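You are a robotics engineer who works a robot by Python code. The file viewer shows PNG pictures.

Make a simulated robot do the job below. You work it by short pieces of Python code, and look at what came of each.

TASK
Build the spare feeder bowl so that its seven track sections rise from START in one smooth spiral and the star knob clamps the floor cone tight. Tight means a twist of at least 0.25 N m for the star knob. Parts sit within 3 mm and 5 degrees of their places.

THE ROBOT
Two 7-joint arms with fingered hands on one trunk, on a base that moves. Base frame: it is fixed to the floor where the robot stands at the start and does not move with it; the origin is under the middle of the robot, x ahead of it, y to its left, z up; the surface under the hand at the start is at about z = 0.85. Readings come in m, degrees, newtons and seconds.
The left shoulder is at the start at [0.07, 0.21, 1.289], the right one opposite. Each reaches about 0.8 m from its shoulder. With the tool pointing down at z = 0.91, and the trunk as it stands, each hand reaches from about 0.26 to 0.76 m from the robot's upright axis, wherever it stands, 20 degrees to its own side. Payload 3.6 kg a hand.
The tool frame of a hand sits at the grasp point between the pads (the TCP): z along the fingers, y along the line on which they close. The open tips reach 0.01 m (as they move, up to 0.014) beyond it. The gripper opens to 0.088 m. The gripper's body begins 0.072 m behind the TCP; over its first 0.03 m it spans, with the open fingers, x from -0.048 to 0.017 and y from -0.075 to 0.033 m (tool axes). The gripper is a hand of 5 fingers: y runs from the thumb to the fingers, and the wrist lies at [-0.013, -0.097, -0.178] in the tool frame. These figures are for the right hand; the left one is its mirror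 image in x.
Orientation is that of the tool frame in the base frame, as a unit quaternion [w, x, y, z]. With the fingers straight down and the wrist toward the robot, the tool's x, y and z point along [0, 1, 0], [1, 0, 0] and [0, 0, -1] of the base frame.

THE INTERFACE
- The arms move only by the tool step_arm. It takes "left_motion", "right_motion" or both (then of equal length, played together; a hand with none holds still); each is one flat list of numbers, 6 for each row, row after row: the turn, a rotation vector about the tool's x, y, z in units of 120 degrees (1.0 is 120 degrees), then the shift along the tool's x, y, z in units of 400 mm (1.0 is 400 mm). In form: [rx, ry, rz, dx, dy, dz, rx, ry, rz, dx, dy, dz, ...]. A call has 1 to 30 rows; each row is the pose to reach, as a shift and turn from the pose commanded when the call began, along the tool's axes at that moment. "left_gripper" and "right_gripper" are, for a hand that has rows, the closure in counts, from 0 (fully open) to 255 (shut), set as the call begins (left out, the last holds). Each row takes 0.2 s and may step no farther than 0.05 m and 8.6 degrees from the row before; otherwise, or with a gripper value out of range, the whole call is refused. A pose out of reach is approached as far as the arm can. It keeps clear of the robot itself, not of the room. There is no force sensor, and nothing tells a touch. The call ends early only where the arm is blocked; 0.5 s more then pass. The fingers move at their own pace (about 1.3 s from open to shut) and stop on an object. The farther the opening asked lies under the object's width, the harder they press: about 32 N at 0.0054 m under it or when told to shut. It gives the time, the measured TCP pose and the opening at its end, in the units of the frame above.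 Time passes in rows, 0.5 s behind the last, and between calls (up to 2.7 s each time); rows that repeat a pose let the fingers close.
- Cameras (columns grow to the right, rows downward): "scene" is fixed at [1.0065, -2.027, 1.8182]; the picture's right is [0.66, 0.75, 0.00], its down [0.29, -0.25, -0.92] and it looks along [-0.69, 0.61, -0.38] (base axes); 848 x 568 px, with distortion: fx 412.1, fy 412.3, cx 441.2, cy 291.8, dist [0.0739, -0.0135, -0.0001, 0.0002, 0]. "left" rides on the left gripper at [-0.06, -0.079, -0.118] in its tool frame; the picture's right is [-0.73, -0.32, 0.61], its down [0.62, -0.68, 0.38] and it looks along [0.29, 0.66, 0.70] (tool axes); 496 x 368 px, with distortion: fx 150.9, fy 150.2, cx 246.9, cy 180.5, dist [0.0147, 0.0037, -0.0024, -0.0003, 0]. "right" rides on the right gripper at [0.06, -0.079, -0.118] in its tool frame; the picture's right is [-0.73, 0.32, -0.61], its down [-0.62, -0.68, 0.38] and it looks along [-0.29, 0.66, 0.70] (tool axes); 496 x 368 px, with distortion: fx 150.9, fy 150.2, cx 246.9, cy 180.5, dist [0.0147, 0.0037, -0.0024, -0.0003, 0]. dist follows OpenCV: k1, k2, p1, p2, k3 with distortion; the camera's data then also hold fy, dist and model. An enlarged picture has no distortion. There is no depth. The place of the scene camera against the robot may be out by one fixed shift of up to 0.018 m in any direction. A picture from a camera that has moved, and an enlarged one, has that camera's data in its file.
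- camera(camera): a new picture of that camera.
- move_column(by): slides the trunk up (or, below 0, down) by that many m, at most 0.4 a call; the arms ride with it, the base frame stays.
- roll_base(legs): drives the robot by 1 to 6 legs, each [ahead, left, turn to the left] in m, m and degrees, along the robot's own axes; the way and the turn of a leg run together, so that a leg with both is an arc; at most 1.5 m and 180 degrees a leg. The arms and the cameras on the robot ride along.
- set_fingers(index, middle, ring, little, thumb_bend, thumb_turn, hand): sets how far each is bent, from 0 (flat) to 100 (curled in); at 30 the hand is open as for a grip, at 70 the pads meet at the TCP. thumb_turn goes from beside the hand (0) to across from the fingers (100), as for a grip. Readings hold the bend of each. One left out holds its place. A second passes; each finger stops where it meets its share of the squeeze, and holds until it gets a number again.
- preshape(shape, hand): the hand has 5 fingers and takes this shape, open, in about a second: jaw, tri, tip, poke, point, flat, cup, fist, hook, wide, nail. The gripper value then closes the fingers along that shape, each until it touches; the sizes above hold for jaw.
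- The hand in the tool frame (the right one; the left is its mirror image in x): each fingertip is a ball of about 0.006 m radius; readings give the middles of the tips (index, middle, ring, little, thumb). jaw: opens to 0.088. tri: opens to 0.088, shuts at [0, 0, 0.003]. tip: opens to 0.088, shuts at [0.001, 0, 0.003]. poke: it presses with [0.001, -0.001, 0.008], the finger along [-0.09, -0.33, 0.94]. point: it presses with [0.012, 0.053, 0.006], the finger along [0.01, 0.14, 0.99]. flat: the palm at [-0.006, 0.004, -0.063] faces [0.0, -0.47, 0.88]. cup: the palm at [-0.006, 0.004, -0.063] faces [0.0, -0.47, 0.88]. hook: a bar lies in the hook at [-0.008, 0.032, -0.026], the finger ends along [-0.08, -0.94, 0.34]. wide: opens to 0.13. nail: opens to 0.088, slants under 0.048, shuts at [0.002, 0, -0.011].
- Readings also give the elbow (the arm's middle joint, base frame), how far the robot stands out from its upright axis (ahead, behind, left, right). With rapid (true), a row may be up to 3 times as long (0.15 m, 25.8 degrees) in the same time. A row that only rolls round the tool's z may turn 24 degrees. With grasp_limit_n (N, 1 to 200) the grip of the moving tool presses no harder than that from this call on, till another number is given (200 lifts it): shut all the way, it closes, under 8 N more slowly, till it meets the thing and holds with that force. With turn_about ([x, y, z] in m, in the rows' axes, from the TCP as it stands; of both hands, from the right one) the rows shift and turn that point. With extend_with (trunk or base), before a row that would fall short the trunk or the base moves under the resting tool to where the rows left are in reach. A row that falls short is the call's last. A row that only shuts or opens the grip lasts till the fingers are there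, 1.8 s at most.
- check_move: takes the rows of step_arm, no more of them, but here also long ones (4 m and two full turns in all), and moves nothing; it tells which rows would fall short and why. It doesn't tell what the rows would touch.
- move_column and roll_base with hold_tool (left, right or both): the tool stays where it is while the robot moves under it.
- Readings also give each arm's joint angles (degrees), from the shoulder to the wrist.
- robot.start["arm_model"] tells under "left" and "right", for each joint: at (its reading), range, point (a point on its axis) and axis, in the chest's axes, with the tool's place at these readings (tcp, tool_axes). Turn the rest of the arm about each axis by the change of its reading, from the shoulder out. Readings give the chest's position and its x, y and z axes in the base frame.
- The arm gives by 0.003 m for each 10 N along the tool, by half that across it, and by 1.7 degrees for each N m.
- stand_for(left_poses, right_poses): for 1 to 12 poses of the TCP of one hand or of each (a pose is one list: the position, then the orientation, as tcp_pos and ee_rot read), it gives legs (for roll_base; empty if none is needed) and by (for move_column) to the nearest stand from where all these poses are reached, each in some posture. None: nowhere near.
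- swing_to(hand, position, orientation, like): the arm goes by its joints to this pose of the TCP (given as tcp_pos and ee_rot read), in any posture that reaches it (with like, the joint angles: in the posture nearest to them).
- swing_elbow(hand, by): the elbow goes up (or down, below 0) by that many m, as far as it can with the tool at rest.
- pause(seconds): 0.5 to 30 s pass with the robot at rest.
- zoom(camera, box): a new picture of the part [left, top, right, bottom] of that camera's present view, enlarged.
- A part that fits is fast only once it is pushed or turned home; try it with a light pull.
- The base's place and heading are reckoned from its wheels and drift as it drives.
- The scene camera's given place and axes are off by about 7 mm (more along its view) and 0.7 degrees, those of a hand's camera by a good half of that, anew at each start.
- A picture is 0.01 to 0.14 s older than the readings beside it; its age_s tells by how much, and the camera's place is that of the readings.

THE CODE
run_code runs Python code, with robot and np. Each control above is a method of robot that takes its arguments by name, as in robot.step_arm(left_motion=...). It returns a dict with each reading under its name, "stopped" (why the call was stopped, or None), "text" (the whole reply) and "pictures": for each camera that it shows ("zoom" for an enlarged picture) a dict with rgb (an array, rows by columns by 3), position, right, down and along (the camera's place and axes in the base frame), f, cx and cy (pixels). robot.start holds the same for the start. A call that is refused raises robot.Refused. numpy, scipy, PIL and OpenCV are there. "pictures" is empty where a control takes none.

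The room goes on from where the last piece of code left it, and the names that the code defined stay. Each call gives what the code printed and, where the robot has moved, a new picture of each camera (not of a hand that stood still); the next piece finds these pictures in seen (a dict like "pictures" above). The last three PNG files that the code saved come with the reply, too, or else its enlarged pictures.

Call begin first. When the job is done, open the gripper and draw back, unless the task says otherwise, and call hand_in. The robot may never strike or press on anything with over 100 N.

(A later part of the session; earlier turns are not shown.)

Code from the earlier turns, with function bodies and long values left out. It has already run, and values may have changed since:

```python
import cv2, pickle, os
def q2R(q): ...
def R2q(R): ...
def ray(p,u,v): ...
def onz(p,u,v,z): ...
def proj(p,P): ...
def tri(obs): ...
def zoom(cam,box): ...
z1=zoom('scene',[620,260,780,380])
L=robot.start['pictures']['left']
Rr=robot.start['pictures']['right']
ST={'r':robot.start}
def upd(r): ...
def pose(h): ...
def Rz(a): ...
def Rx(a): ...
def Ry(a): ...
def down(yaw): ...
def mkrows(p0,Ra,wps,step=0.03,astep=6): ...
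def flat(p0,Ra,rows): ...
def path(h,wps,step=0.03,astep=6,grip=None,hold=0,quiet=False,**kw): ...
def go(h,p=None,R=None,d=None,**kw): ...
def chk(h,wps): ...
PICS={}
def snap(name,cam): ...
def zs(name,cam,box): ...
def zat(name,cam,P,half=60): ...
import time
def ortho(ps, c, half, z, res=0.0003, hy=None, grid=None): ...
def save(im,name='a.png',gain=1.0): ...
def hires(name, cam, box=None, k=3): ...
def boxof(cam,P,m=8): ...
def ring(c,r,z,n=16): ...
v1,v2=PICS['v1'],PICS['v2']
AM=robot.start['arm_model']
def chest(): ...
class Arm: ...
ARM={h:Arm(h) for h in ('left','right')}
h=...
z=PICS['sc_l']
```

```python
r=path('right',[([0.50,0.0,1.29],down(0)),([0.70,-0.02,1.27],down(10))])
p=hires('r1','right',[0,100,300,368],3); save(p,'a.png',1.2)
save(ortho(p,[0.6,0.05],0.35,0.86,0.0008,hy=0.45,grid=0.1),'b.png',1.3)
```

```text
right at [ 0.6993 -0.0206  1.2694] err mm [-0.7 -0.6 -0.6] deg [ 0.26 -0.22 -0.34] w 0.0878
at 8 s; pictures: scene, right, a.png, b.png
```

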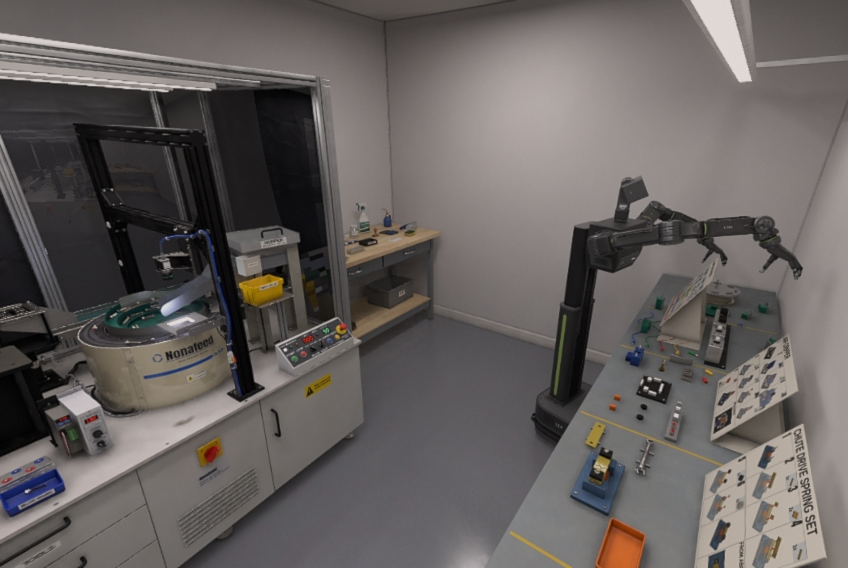

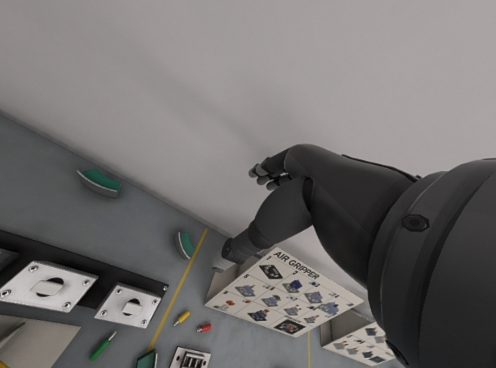

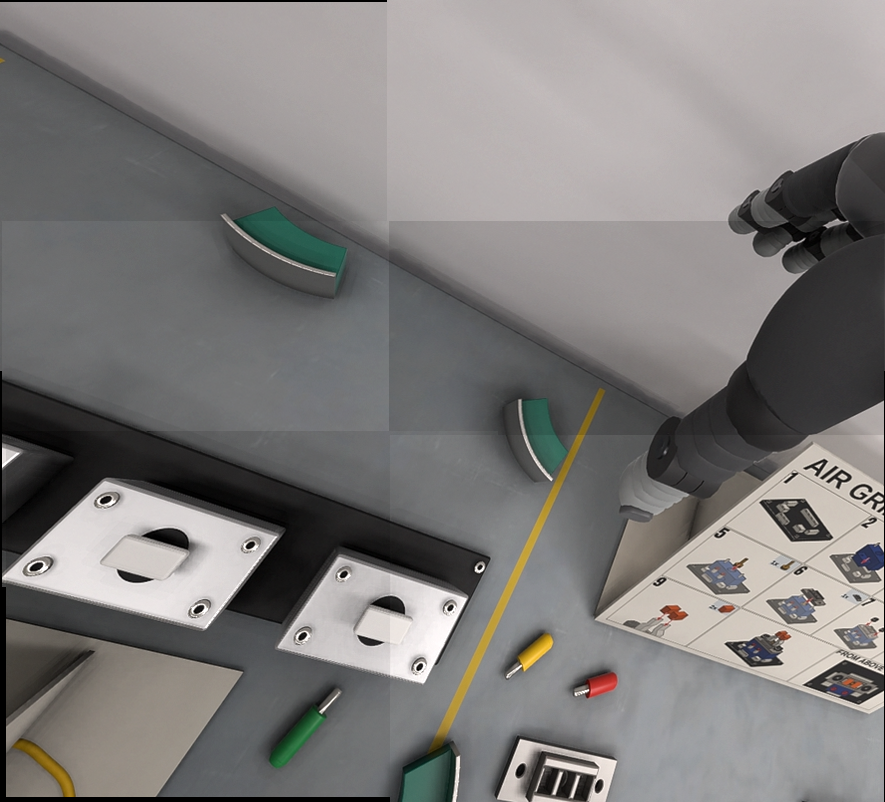

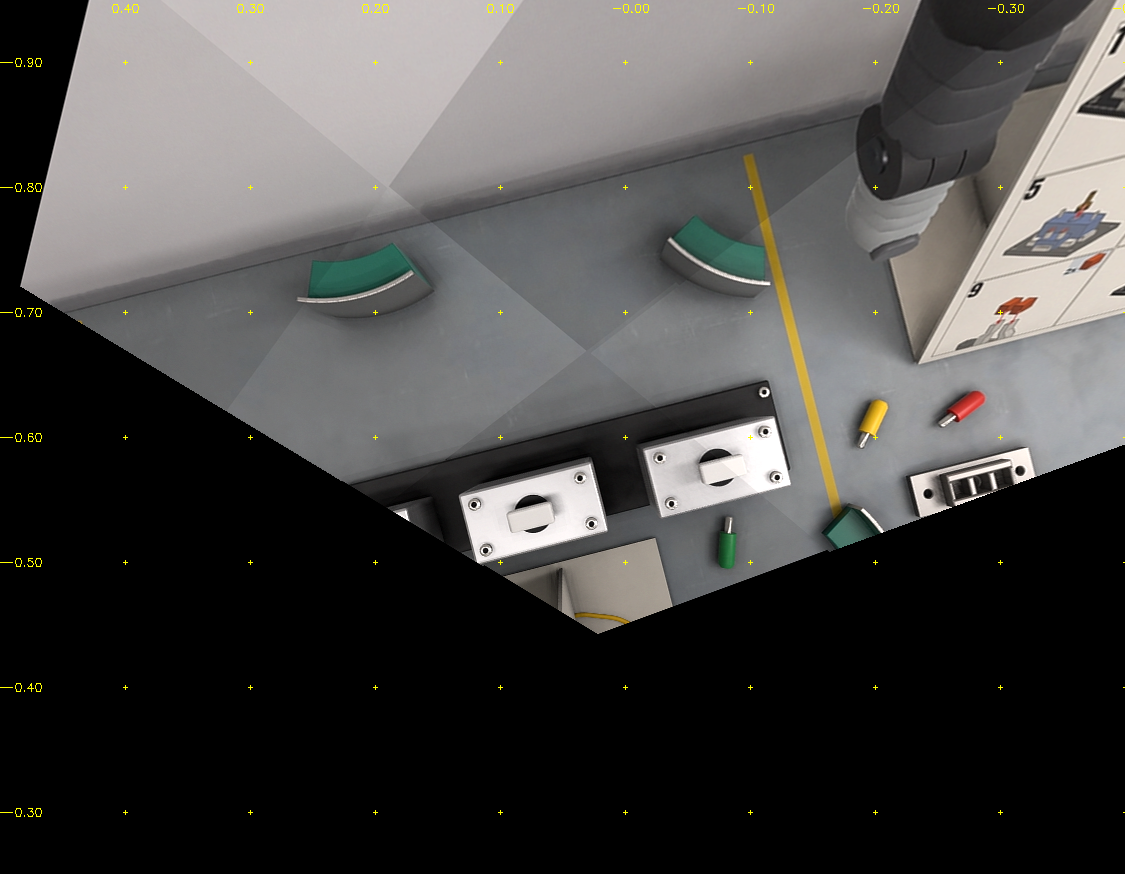

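```python
def look(name,cam,P,rad=0.06,k=6):
    P=np.array(P,float)
    b=boxof(cam,np.r_[ring(P,rad,P[2]-0.02),ring(P,rad,P[2]+0.03)],0)
    W,H=496,368
    kk=min(k,max(W/(b[2]-b[0]),1)*1.0,max(H/(b[3]-b[1]),1)*1.0)
    return hires(name,cam,b,max(kk,1.01) if kk>=k*0.75 else k)
def sheet(ims,name,gain=1.2,h=420,cols=3):
    ims=[i['rgb'] if isinstance(i,dict) else i for i in ims]
    H=max(i.shape[0] for i in ims);W=max(i.shape[1] for i in ims)
    rows=(len(ims)+cols-1)//cols
    out=np.zeros((H*rows,W*min(cols,len(ims)),3),np.uint8)
    for k,i in enumerate(ims): out[(k//cols)*H:(k//cols)*H+i.shape[0],(k%cols)*W:(k%cols)*W+i.shape[1]]=i
    save(out,name,gain); print(name,'cell',W,H)
a=look('s1a','right',[0.72,0.205,0.88]); b=look('s2a','right',[0.735,-0.075,0.87])
r=path('right',[([0.60,-0.20,1.27],down(10))])
c=look('s1b','right',[0.72,0.205,0.88]); d=look('s2b','right',[0.735,-0.075,0.87]); e=look('s4a','right',[0.485,-0.19,0.865])
sheet([a,c],'a.png');sheet([b,d],'b.png');sheet([e],'c.png')
```

```text
right at [ 0.5973 -0.2009  1.2708] err mm [-2.7 -0.9  0.8] deg [ 0.34 -0.13 -0.27] w 0.0878
a.png cell 495 368
b.png cell 495 368
c.png cell 494 368
at 11 s; pictures: scene, right, a.png, b.png, c.png
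```

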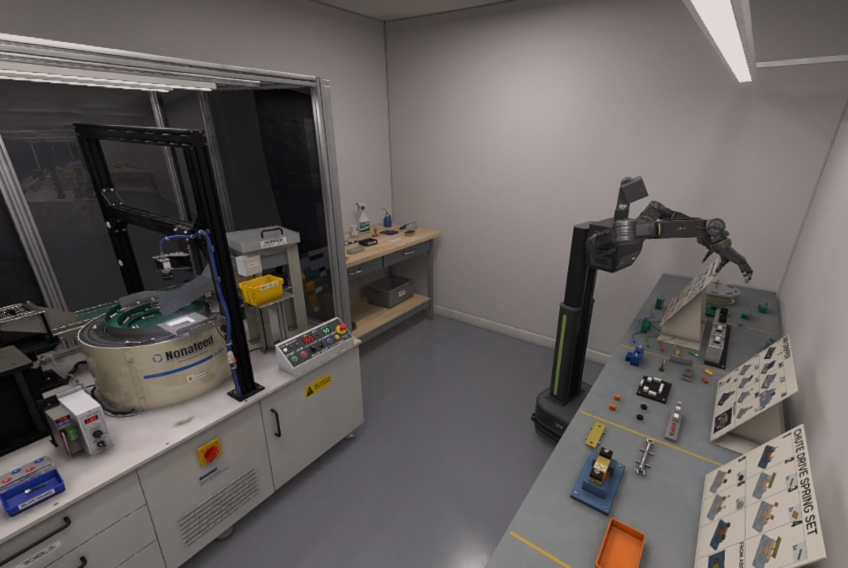

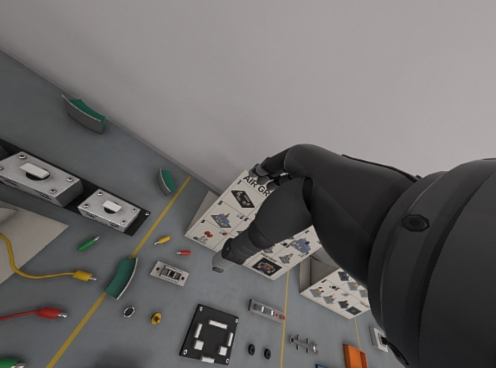

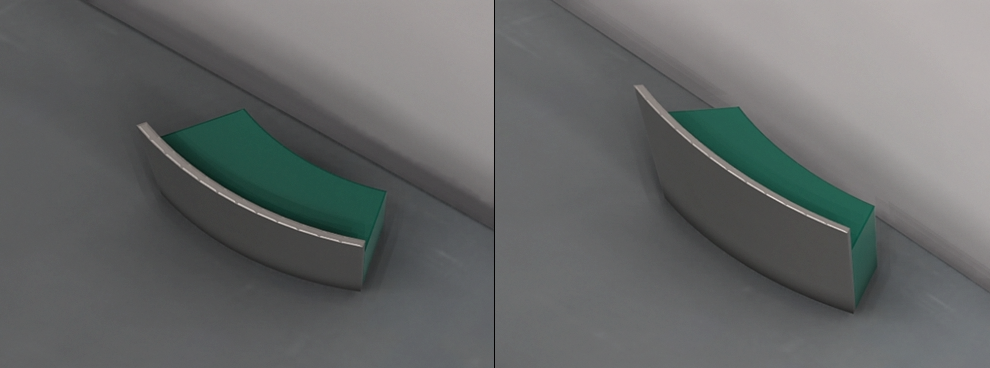

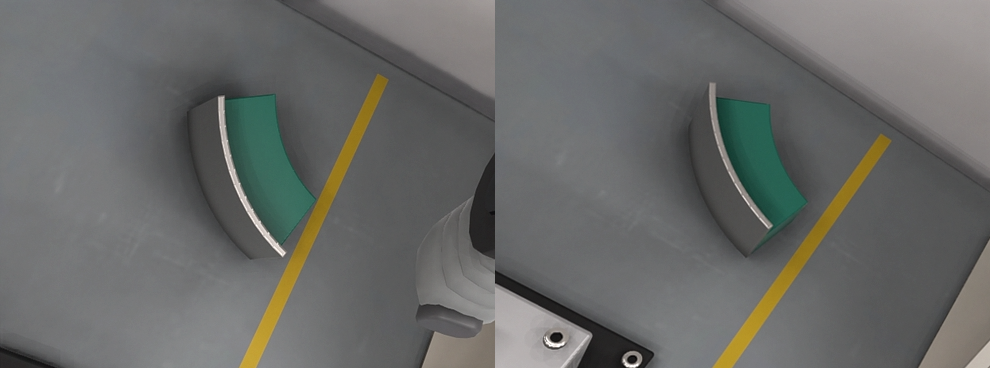

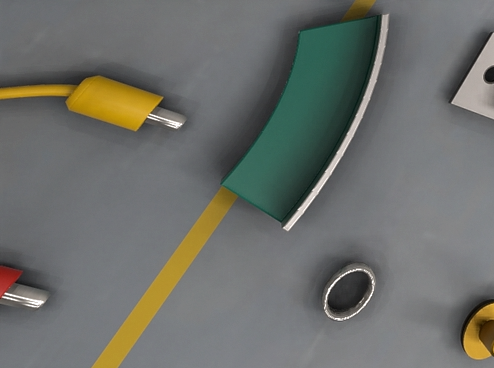

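```python
def T2(n,a,b,pts):
    for k,(pa,pb) in pts.items():
        X,e=tri([(PICS[a],*pa),(PICS[b],*pb)]); print(n,k,X,round(e[0]*1000,1))
T2('s1','s1a','s1b',dict(wallL=((137,126),(634-495,87)),wallR=((362,246),(850-495,234)),botR=((360,291),(854-495,313)),inL=((244,109),(738-495,107)),inR=((386,192),(874-495,206))))
T2('s2','s2a','s2b',dict(wallL=((218,97),(709-495,83)),wallR=((284,257),(769-495,230)),botR=((252,259),(747-495,257)),inL=((276,95),(770-495,104)),inR=((316,198),(807-495,202)),yel=((377,74),(880-495,135))))
r=path('right',[([0.42,-0.20,1.22],down(10))])
e=look('s4b','right',[0.485,-0.19,0.865]); f=look('s3a','right',[0.265,0.0,0.88])
r=path('right',[([0.30,-0.16,1.15],down(10))])
g=look('s3b','right',[0.265,0.0,0.88]); h=look('s4c','right',[0.485,-0.19,0.865])
sheet([e,h],'a.png');sheet([f,g],'b.png')
```

```text
s1 wallL [0.6968 0.2328 0.9241] 0.3
s1 wallR [0.7187 0.1535 0.9161] 0.2
s1 botR [0.7178 0.1531 0.8563] 0.1
s1 inL [0.7289 0.2285 0.9092] 0.4
s1 inR [0.7433 0.1722 0.903 ] 0.3
s2 wallL [ 0.743  -0.0289  0.9111] 0.4
s2 wallR [ 0.7127 -0.1054  0.9029] 0.5
s2 botR [ 0.7125 -0.1047  0.8574] 0.4
s2 inL [ 0.7658 -0.0517  0.8973] 0.3
s2 inR [ 0.7453 -0.1044  0.8869] 0.5
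s2 yel [ 0.8265 -0.0961  0.8542] 0.5
right at [ 0.4195 -0.2016  1.2214] err mm [-0.5 -1.6  1.4] deg [ 0.26 -0.22 -0.27] w 0.0878
!! short [ 0.0888 -0.0294  0.0523] [0.1332 0.3369 0.1395] clock: 14.6
left_tcp_pos: [0.3001, 0.6983, 1.0587]
left_ee_rot: [-0.001, 0.609, 0.793, 0.0]
left_grip_width: 0.0874
left_shape: jaw
left_bend: [30.0, 30.0, 30.0, 30.0, 30.0, 97.0]
left_fingertips: [[-0.0056, 0.0493, 0.0016], [0.0089, 0.0501, 0.0025], [0.0229, 0.0503, 0.0007], [0.0367, 0.0477, -0.0171], [0.0005, -0.051, 0.0009]]
left_joint angles: [55.1, 112.8, -83.9, 80.5, 130.8, -33.4, -35.6]
left_elbow: [-0.0043, 0.5046, 1.3475]
right_tcp_pos: [0.3888, -0.1894, 1.2023]
right_ee_rot: [-0.003, 0.642, 0.767, -0.001]
right_grip_width: 0.0878
right_shape: jaw
right_bend: [30.0, 30.0, 30.0, 30.0, 
Traceback (most recent call last):
  File "code11", line 9, in <module>
    r=path('right',[([0.30,-0.16,1.15],down(10))])
  File "code3", line 44, in path
    print('!! short',e,ea,r['text'][:600]); CMD[h]=(p,R); raise RuntimeError('move short')
                                                          ^^^^^^^^^^^^^^^^^^^^^^^^^^^^^^^^
RuntimeError: move short
at 15 s; pictures: scene, right, 055_zoom.png, 057_zoom.png, 058_zoom.png
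```

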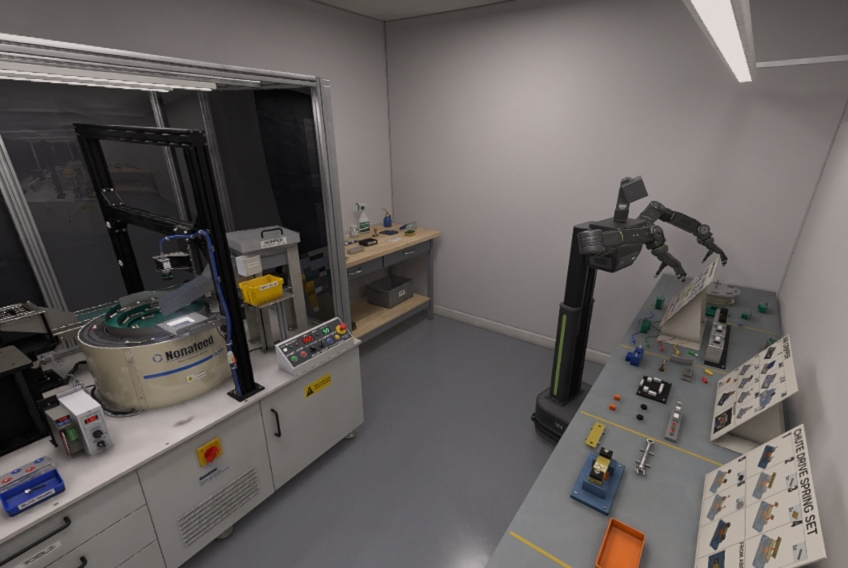

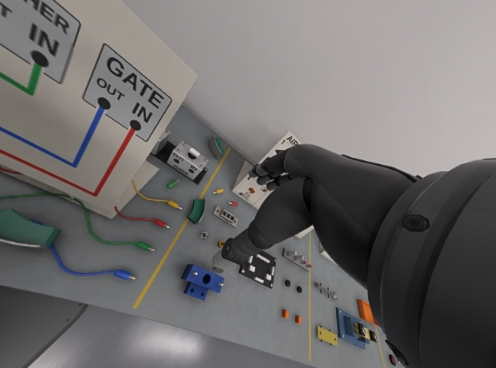

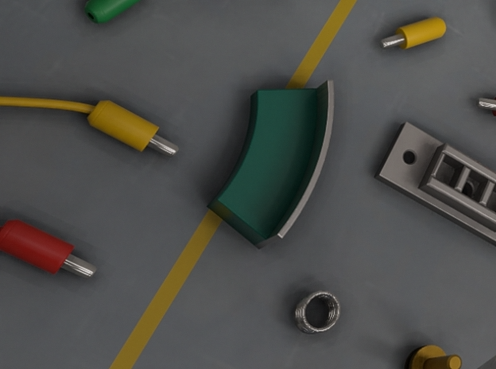

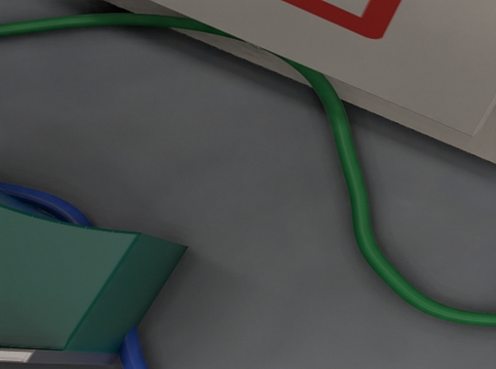

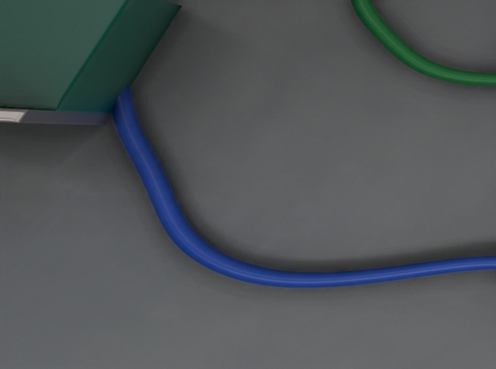

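```python
print(ST['r']['text'][600:])
g=hires('s3b','right',[0,180,110,290],4); h=look('s4c','right',[0.485,-0.19,0.865])
sheet([g,h],'a.png',1.4)
T2('s4','s4a','s4b',dict(wallA=((389,15),(333,81)),wallB=((288,231),(282,238)),inA=((299,32),(258,90)),inB=((224,184),(215,201))))
```

```text
30.0, 97.0]
right_fingertips: [[0.0055, 0.0494, 0.0018], [-0.009, 0.0501, 0.0021], [-0.0222, 0.0506, 0.0], [-0.0361, 0.0477, -0.0159], [0.0002, -0.0499, 0.0007]]
right_joint angles: [133.8, 69.0, -113.5, 143.7, 79.7, -72.2, 67.0]
right_elbow: [0.1762, -0.4839, 1.3761]
right hand out of reach, approached as far as the arm can: row 2 (row 2: joint 4 at its end (1 is at the shoulder); short by 0.021 m and 0.0 degrees)
right joints allow a turn about the tool's z of: [0.0, -130.0]
trunk travel left (down, up): [-0.825, 0.115]
robot x, y, heading: [-0.0038, 0.0005, -0.1]
stands out: [0.454, 0.267, 0.754, 0.55]
chest position: [0.0013, 0.0017, 1.289]
chest axes: [[1.0, 0.0, -0.0011], [0.0, 1.0, -0.001], [0.0011, 0.001, 1.0]]
a.png cell 495 439
s4 wallA [ 0.5464 -0.1819  0.8779] 0.2
s4 wallB [ 0.472  -0.2167  0.8821] 0.1
s4 inA [ 0.5225 -0.1591  0.8625] 0.2
s4 inB [ 0.4705 -0.1844  0.8616] 0.7
at 15 s; pictures: a.png
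```

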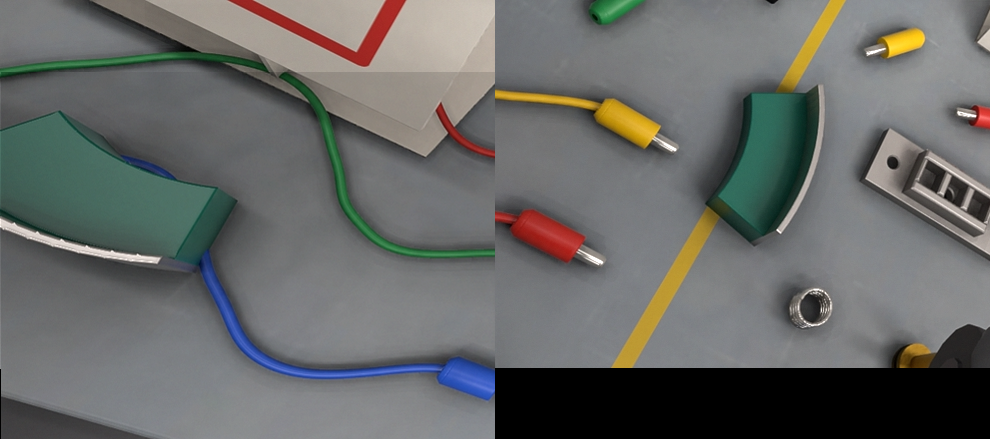

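```python
a=look('Aa','left',[0.535,0.555,0.865]); b=look('Ba','left',[0.565,0.715,0.87])
r=path('left',[([0.30,0.62,1.10],down(10)),([0.42,0.58,1.08],down(0))])
c=look('Ab','left',[0.535,0.555,0.865]); 
d=hires('w1','left',[260,100,496,368],3)
sheet([a,c,b],'a.png',1.4); save(d,'b.png',1.3)
save(ortho(d,[0.38,0.5],0.2,0.855,0.0005,hy=0.2,grid=0.05),'c.png',1.3)
```

```text
left at [0.4201 0.5786 1.0804] err mm [ 0.1 -1.4  0.4] deg [0.32 0.16 0.16] w 0.0874
a.png cell 495 368
at 17 s; pictures: scene, left, a.png, b.png, c.png
```

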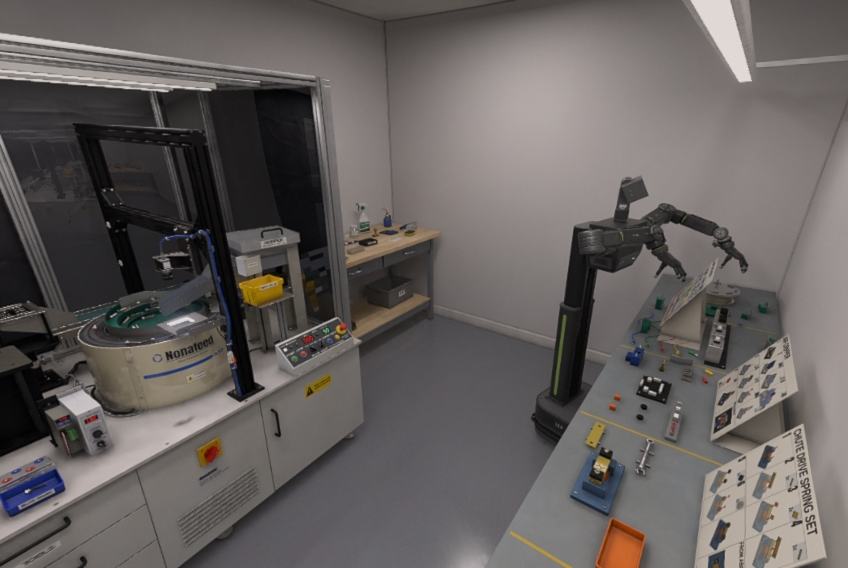

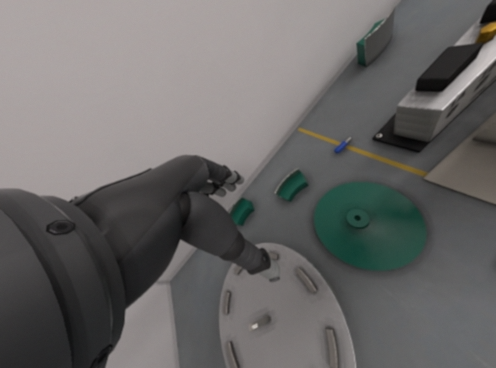

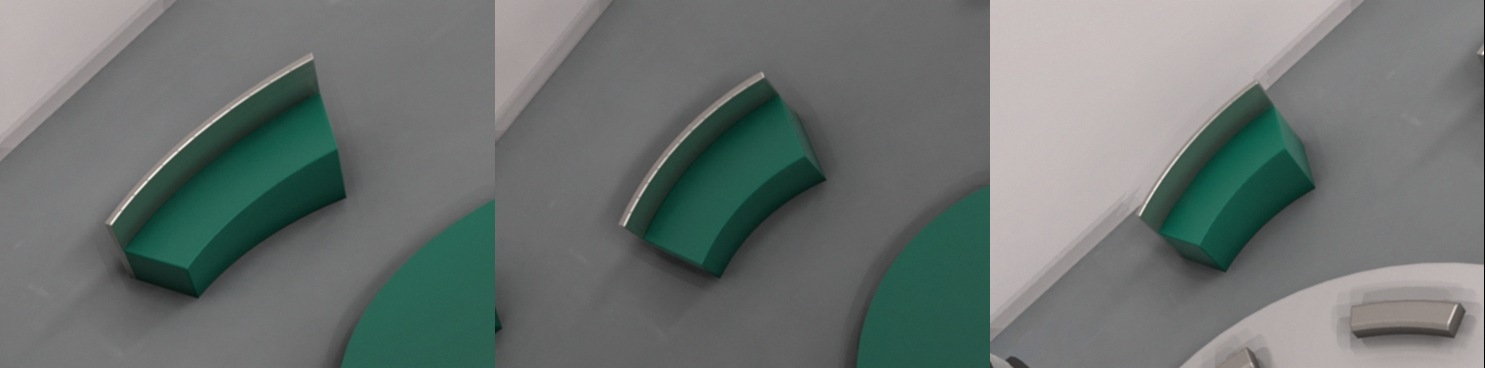

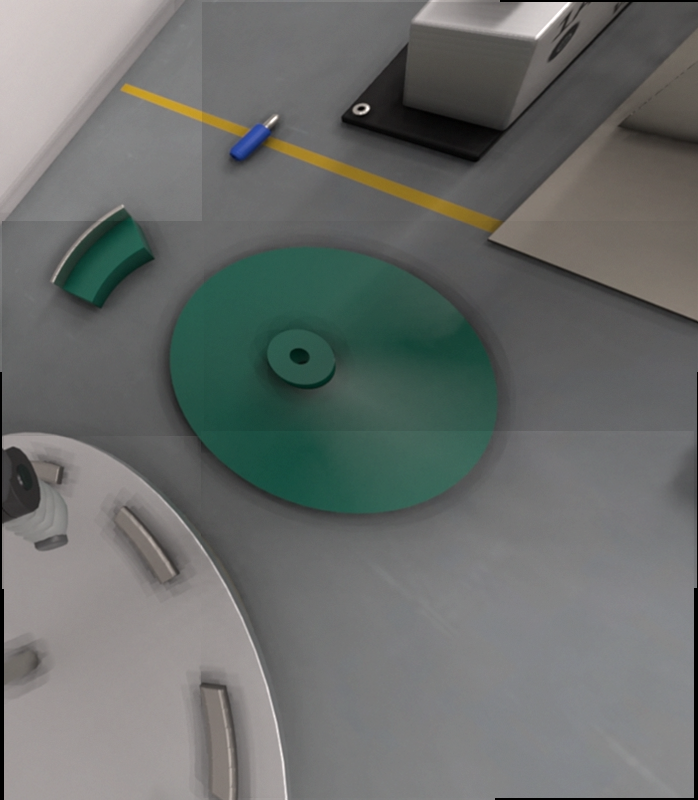

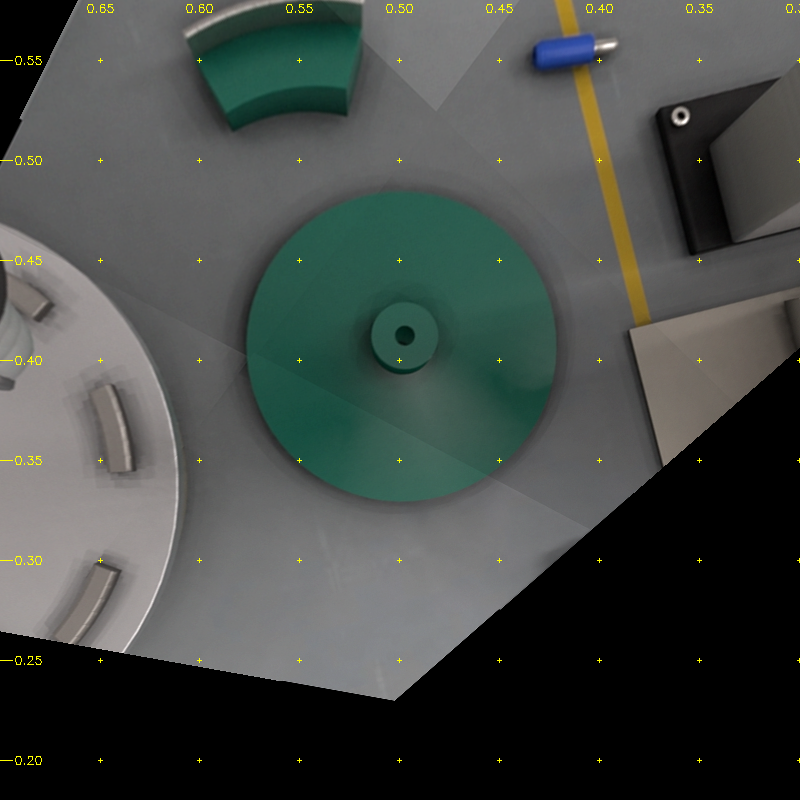

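```python
r=path('left',[([0.30,0.56,1.08],down(-20))])
a=look('Ka','left',[0.275,0.405,0.865],0.035); b=look('Ca','left',[0.195,0.345,0.885])
r=path('left',[([0.22,0.58,1.05],down(-20))])
c=look('Kb','left',[0.275,0.405,0.865],0.035); d=look('Cb','left',[0.195,0.345,0.885])
sheet([a,c],'a.png',1.6); sheet([b,d],'b.png',1.3)
```

```text
left at [0.2985 0.5597 1.0828] err mm [-1.5 -0.3  2.8] deg [ 0.16 -0.03  0.21] w 0.0874
left at [0.2184 0.5791 1.0506] err mm [-1.6 -0.9  0.6] deg [ 0.07 -0.09  0.21] w 0.0874
a.png cell 494 368
b.png cell 798 646
at 20 s; pictures: scene, left, a.png, b.png
```

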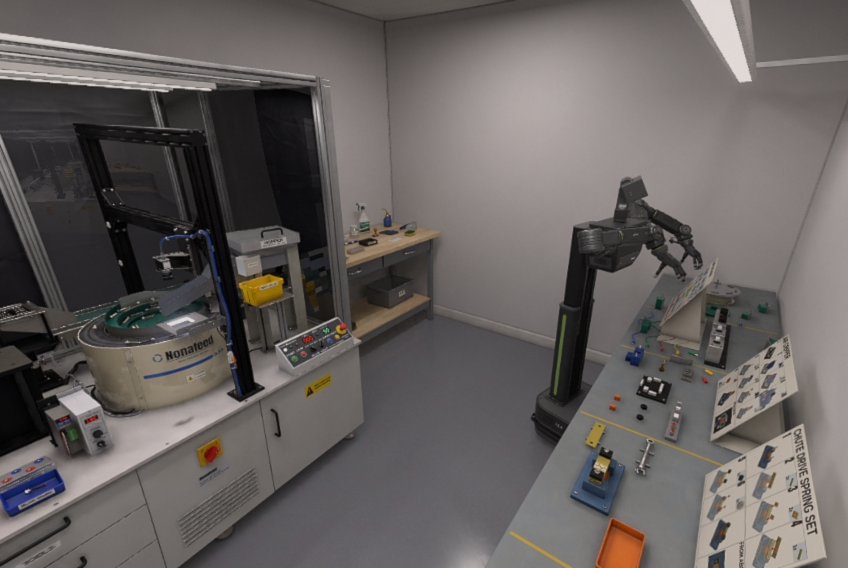

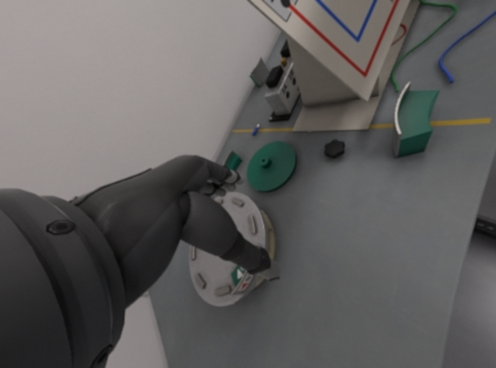

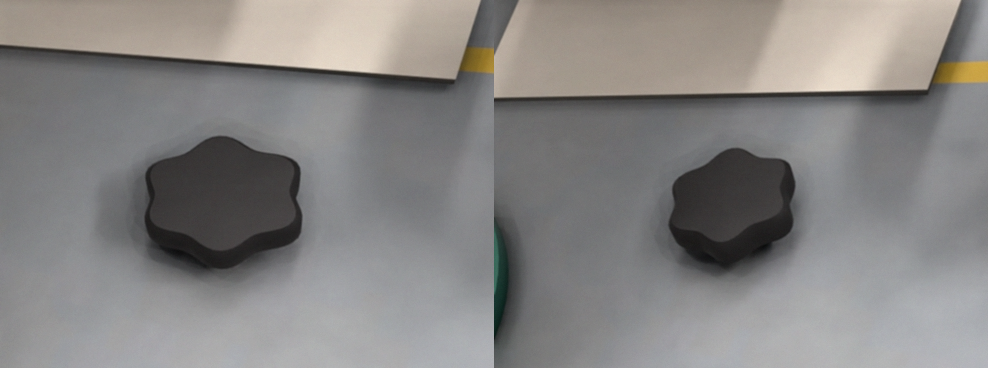

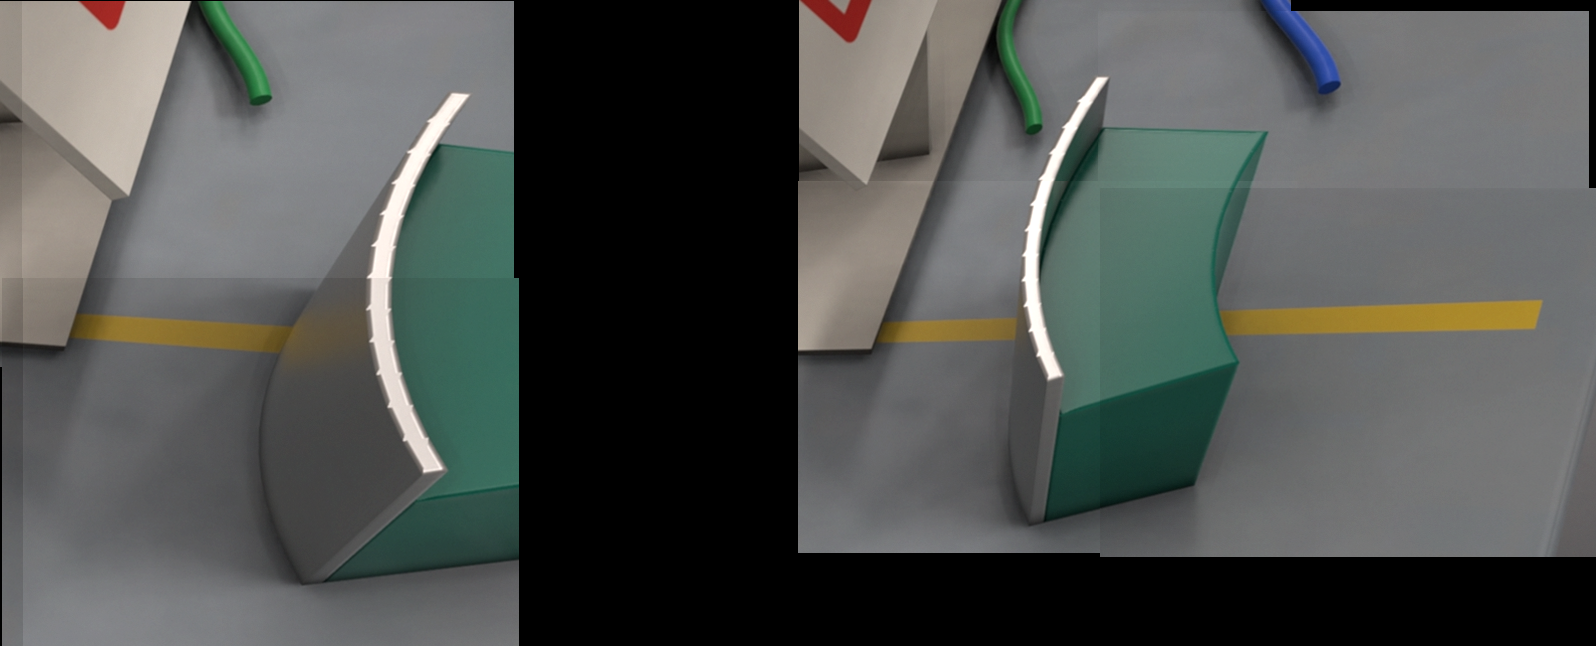

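```python
T2('C','Ca','Cb',dict(wallHi=((452,94),(1097-798,78)),wallLo=((423,473),(1047-798,379)),bot=((304,583),(1031-798,524)),fl=((418,500),(1062-798,413))))
T2('K','Ka','Kb',dict(l1=((220,137),(737-494,148)),l2=((217,251),(722-494,241)),l3=((296,226),(781-494,213)),l4=((149,174),(677-494,181))))
T2('A','Aa','Ab',dict(wallL=((106,221),(619-495,224)),wallR=((312,53),(763-495,72)),inL=((191,268),(715-495,272)),inR=((336,150),(806-495,154)),botL=((198,297),(720-495,277)),botR=((346,197),(826-495,180))))
PC=np.array([0.3375,0.7058,0.92])
def plateview(name,cam='left',k=4):
    b=boxof(cam,np.r_[ring(PC,0.118,0.92),ring(PC,0.11,0.94)],2)
    return hires(name,cam,b,k)
r=path('left',[([0.26,0.68,1.08],down(-10)),([0.30,0.78,1.04],down(0))])
p=plateview('p1'); save(p,'a.png',1.3)
print(r['left_elbow'],r['left_joint angles'])
```

```text
C wallHi [0.2162 0.3112 0.9254] 0.1
C wallLo [0.1872 0.3887 0.9191] 0.2
C bot [0.1871 0.3878 0.8471] 0.3
C fl [0.1846 0.3862 0.9024] 0.2
K l1 [0.2879 0.3884 0.8649] 0.2
K l2 [0.2696 0.4242 0.8699] 0.0
K l3 [0.2577 0.41   0.8724] 0.2
K l4 [0.2959 0.4093 0.8712] 0.4
A wallL [0.5408 0.5987 0.8892] 1.0
A wallR [0.5526 0.5174 0.8941] 0.8
A inL [0.5077 0.5808 0.8749] 1.1
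A inR [0.5242 0.5251 0.8745] 0.8
A botL [0.5142 0.5828 0.8528] 1.0
A botR [0.5215 0.5259 0.8528] 1.0
left at [0.2996 0.7805 1.0417] err mm [-0.4  0.5  1.7] deg [ 0.08 -0.08 -0.16] w 0.0874
[0.1168, 0.515, 1.2651] [65.2, 85.4, -94.4, 20.0, 154.3, -67.7, -79.5]
at 23 s; pictures: scene, left, a.png
```

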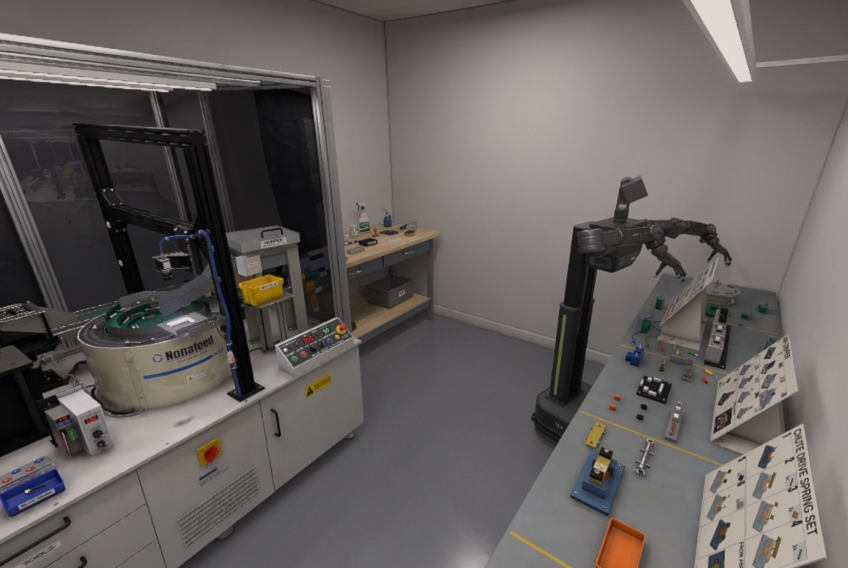

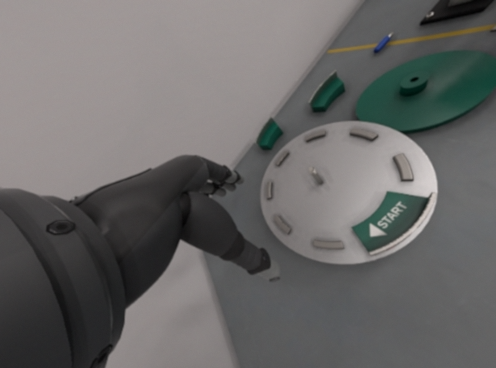

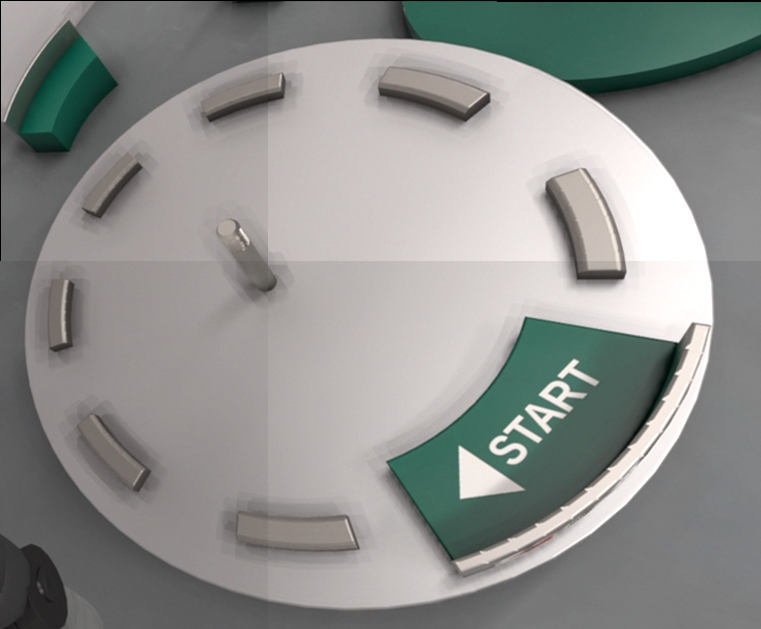

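```python
print(chk('left',[([0.22,0.68,1.08],down(10)),([0.05,0.62,1.05],down(40)),([-0.05,0.60,0.95],down(50))]))
```

```text
every row is in reach
left fingertips at the last pose, as now bent (base frame): [[-0.016, 0.634, 0.95], [-0.026, 0.644, 0.949], [-0.037, 0.653, 0.952], [-0.048, 0.66, 0.968], [-0.084, 0.562, 0.95]]
at 23 s; pictures: scene
```

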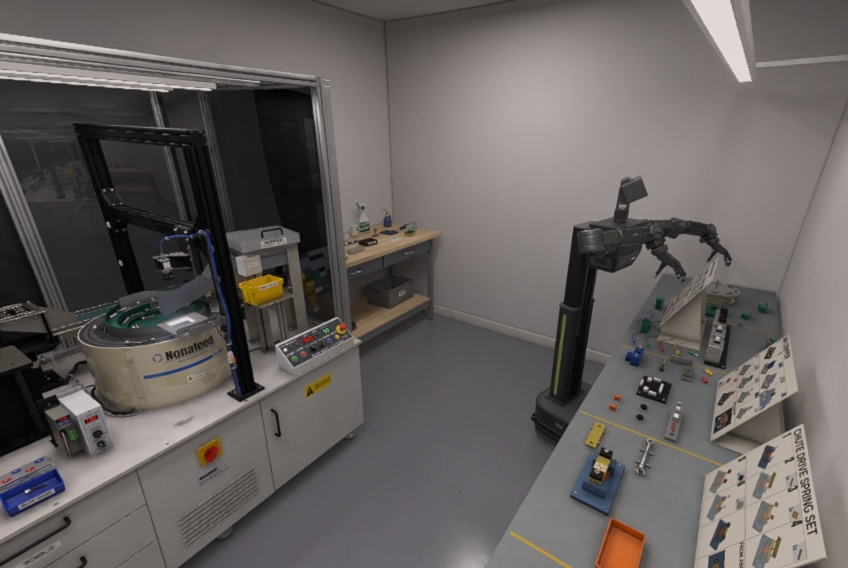

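```python
r=path('left',[([0.22,0.68,1.08],down(10)),([0.05,0.62,1.05],down(25)),([-0.08,0.60,0.95],down(25))])
print(r['left_elbow'],r['left_joint angles'],r['stands out'])
p=hires('u1','left',None,2); save(p,'a.png',1.6)
```

```text
left at [-0.0843  0.6013  0.952 ] err mm [-4.3  1.3  2. ] deg [ 0.25 -0.03 -0.5 ] w 0.0874
[-0.1819, 0.2788, 1.1241] [-56.8, 7.3, 90.4, 89.5, 89.5, -75.6, -63.1] [0.453, 0.267, 0.662, 0.551]
at 29 s; pictures: scene, left, a.png
```

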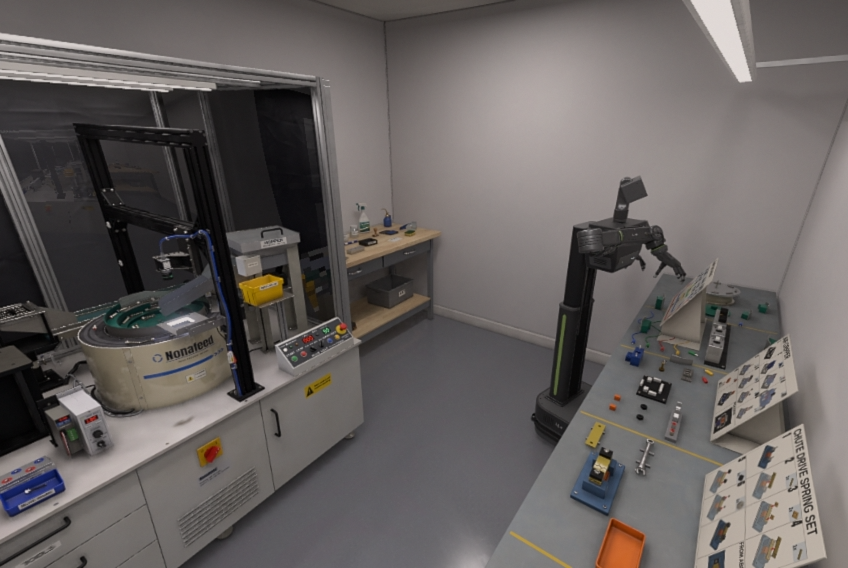

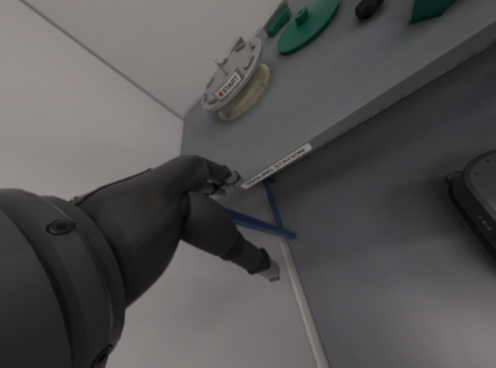

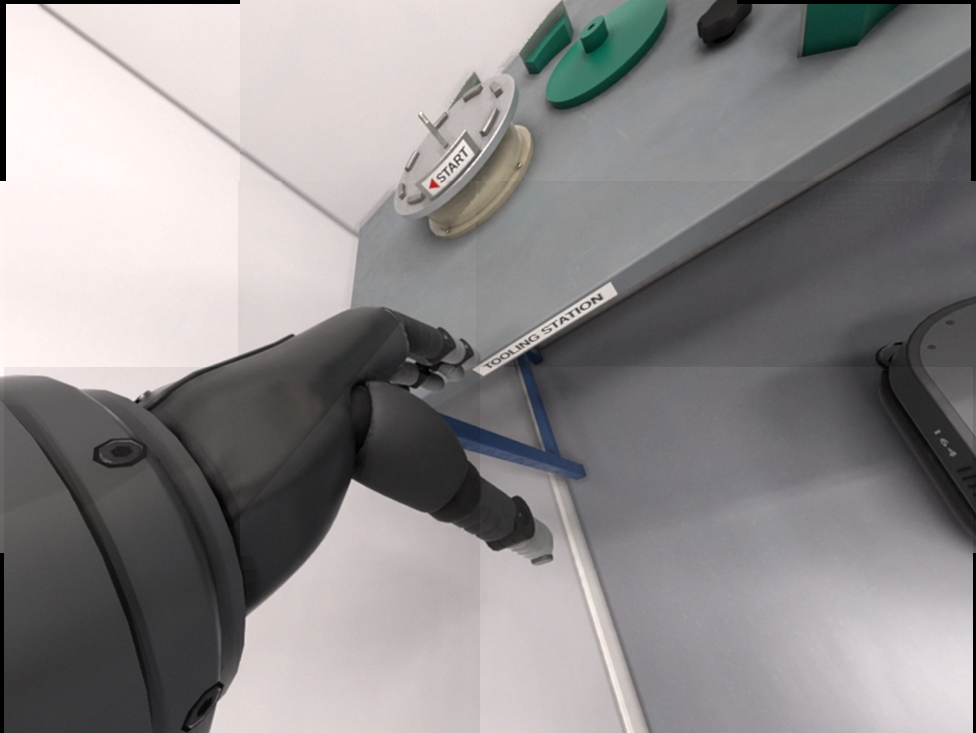

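```python
TH=14.0
def uv(P): return Rz(-TH)@np.array(P,float)
def xy(u,v,z): return Rz(TH)@np.array([u,v,z],float)
p=PICS['u1']
print('leg foot',uv(onz(p,583,476,0.0)),'rear',uv(onz(p,540,360,0.0)))
print('wall foot',uv(onz(p,648,730,0.0)),uv(onz(p,570,490,0.0)))
print('base',[onz(p,*q,0.06) for q in [(880,400),(876,355),(970,545)]],[onz(p,*q,0.22) for q in [(920,330),(970,297),(905,365),(970,490)]])
print('edge',[uv(onz(p,*q,0.85)) for q in [(612,279),(968,55),(357,232),(352,300)]])
def toChest(P,R,stand,cz):
    # stand=(u,v,heading rel. bench); P,R in bench frame
    Rs=Rz(stand[2]); return Rs.T@(np.array(P)-np.array([stand[0],stand[1],cz])), Rs.T@R
rng=np.random.default_rng(0)
def sols(h,p,R,n=12):
    A=ARM[h];out=[]
    for i in range(n):
        q0=A.at+rng.normal(0,35,7) if i%2 else rng.uniform(A.rng[:,0],A.rng[:,1])
        q,e=A.ik(p,R,np.clip(q0,A.rng[:,0]+3,A.rng[:,1]-3),it=50)
        if e<5e-4: out.append(q)
    return out
t=time.time()
for (x,y) in [(0.45,0.2),(0.55,0.2),(0.45,0.35),(0.35,0.35),(0.5,0.0),(0.35,0.1)]:
    for dz in (-0.35,-0.46):
        s=''
        for yaw in range(-180,180,15):
            s+='#' if sols('left',np.array([x,y,dz]),down(yaw),6) else ('|' if yaw%90==0 else '.')
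        print(x,y,dz,s)
print(time.time()-t)
```

```text
leg foot [0.24   0.8968 0.    ] rear [0.7408 0.8986 0.    ]
wall foot [-0.3321  0.9622  0.    ] [0.2127 0.9574 0.    ]
base [array([0.1113, 0.2245, 0.06  ]), array([0.2108, 0.1901, 0.06  ]), array([-0.156 ,  0.2279,  0.06  ])] [array([0.1864, 0.175 , 0.22  ]), array([0.2262, 0.1017, 0.22  ]), array([0.1278, 0.2176, 0.22  ]), array([-0.0794,  0.2402,  0.22  ])]
edge [array([0.1841, 0.5214, 0.85  ]), array([0.1825, 0.3084, 0.85  ]), array([0.7884, 0.9532, 0.85  ]), array([0.5123, 0.9392, 0.85  ])]
0.45 0.2 -0.35 #############.#####.#...
0.45 0.2 -0.46 ####################.###
0.55 0.2 -0.35 |...###############.....
0.55 0.2 -0.46 |....###############....
0.45 0.35 -0.35 #..################..###
0.45 0.35 -0.46 |.###################.#.
0.35 0.35 -0.35 |################.|....#
0.35 0.35 -0.46 ##################|..##.
0.5 0.0 -0.35 |.####|###########|.....
0.5 0.0 -0.46 |...############.#|.....
0.35 0.1 -0.35 #.###########....####..#
0.35 0.1 -0.46 ################.#|###.#
91.55059027671814
at 29 s; pictures: none, as the robot has not moved
```

```python
def vplane(p,a,b):
    o,d1=ray(p,*a);_,d2=ray(p,*b);n=np.cross(d1,d2);n/=np.linalg.norm(n);return o,n
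def vline(obs,z):
    A=[];b=[]
    for p,a,c in obs:
        o,n=vplane(p,a,c);A.append(n[:2]);b.append(n@o-n[2]*z);print('nz',n[2])
    return np.linalg.lstsq(np.array(A),np.array(b),rcond=None)[0]
# refine line clicks by darkest pixel
def darkline(p,a,b,w=6):
    g=cv2.GaussianBlur(p['rgb'].astype(np.float32).mean(2),(0,0),1);a=np.array(a,float);b=np.array(b,float);t=(b-a)/np.linalg.norm(b-a);n=np.array([-t[1],t[0]]);pts=[]
    for s in np.linspace(0,1,30):
        o=np.arange(-w,w+.1,.25);q=a+s*(b-a)+o[:,None]*n
        v=cv2.remap(g,q[:,0].astype(np.float32)[None],q[:,1].astype(np.float32)[None],cv2.INTER_LINEAR)[0];v=v-np.linspace(v[0],v[-1],len(v));pts.append(q[v.argmin()])
    vx,vy,x0,y0=cv2.fitLine(np.array(pts,np.float32),cv2.DIST_HUBER,0,.01,.01).ravel();c=np.array([x0,y0]);t=np.array([vx,vy]);return c+t*((a-c)@t),c+t*((b-c)@t)
l1=darkline(PICS['u1'],(60,20),(340,219)); l2=darkline(z1,(832,3),(785,145))
print(l1,l2)
c=vline([(PICS['u1'],*l1),(z1,*l2)],1.0);print('corner',c,uv([*c,1]))
r=path('right',[([0.42,-0.22,1.22],down(10)),([0.45,-0.25,1.25],down(45))])
print(r['right_elbow'],r['right_joint angles'])
p=hires('r5','right',[0,0,330,368],2); save(p,'a.png',1.3)
```

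```text
(array([60.6574, 19.1001]), array([338.0194, 221.7114])) (array([830.7509,   2.596 ]), array([784.7268, 144.9117]))
nz -0.00020303023732884054
nz -0.0009671435851103668
corner [0.5534 1.1432] [0.8136 0.9754 1.    ]
right at [ 0.4487 -0.2522  1.2487] err mm [-1.3 -2.2 -1.3] deg [ 0.11 -0.04 -0.39] w 0.0878
[0.1613, -0.4965, 1.3539] [130.3, 73.9, -109.5, 115.9, 109.9, -65.6, -2.6]
at 32 s; pictures: scene, right, a.png
```

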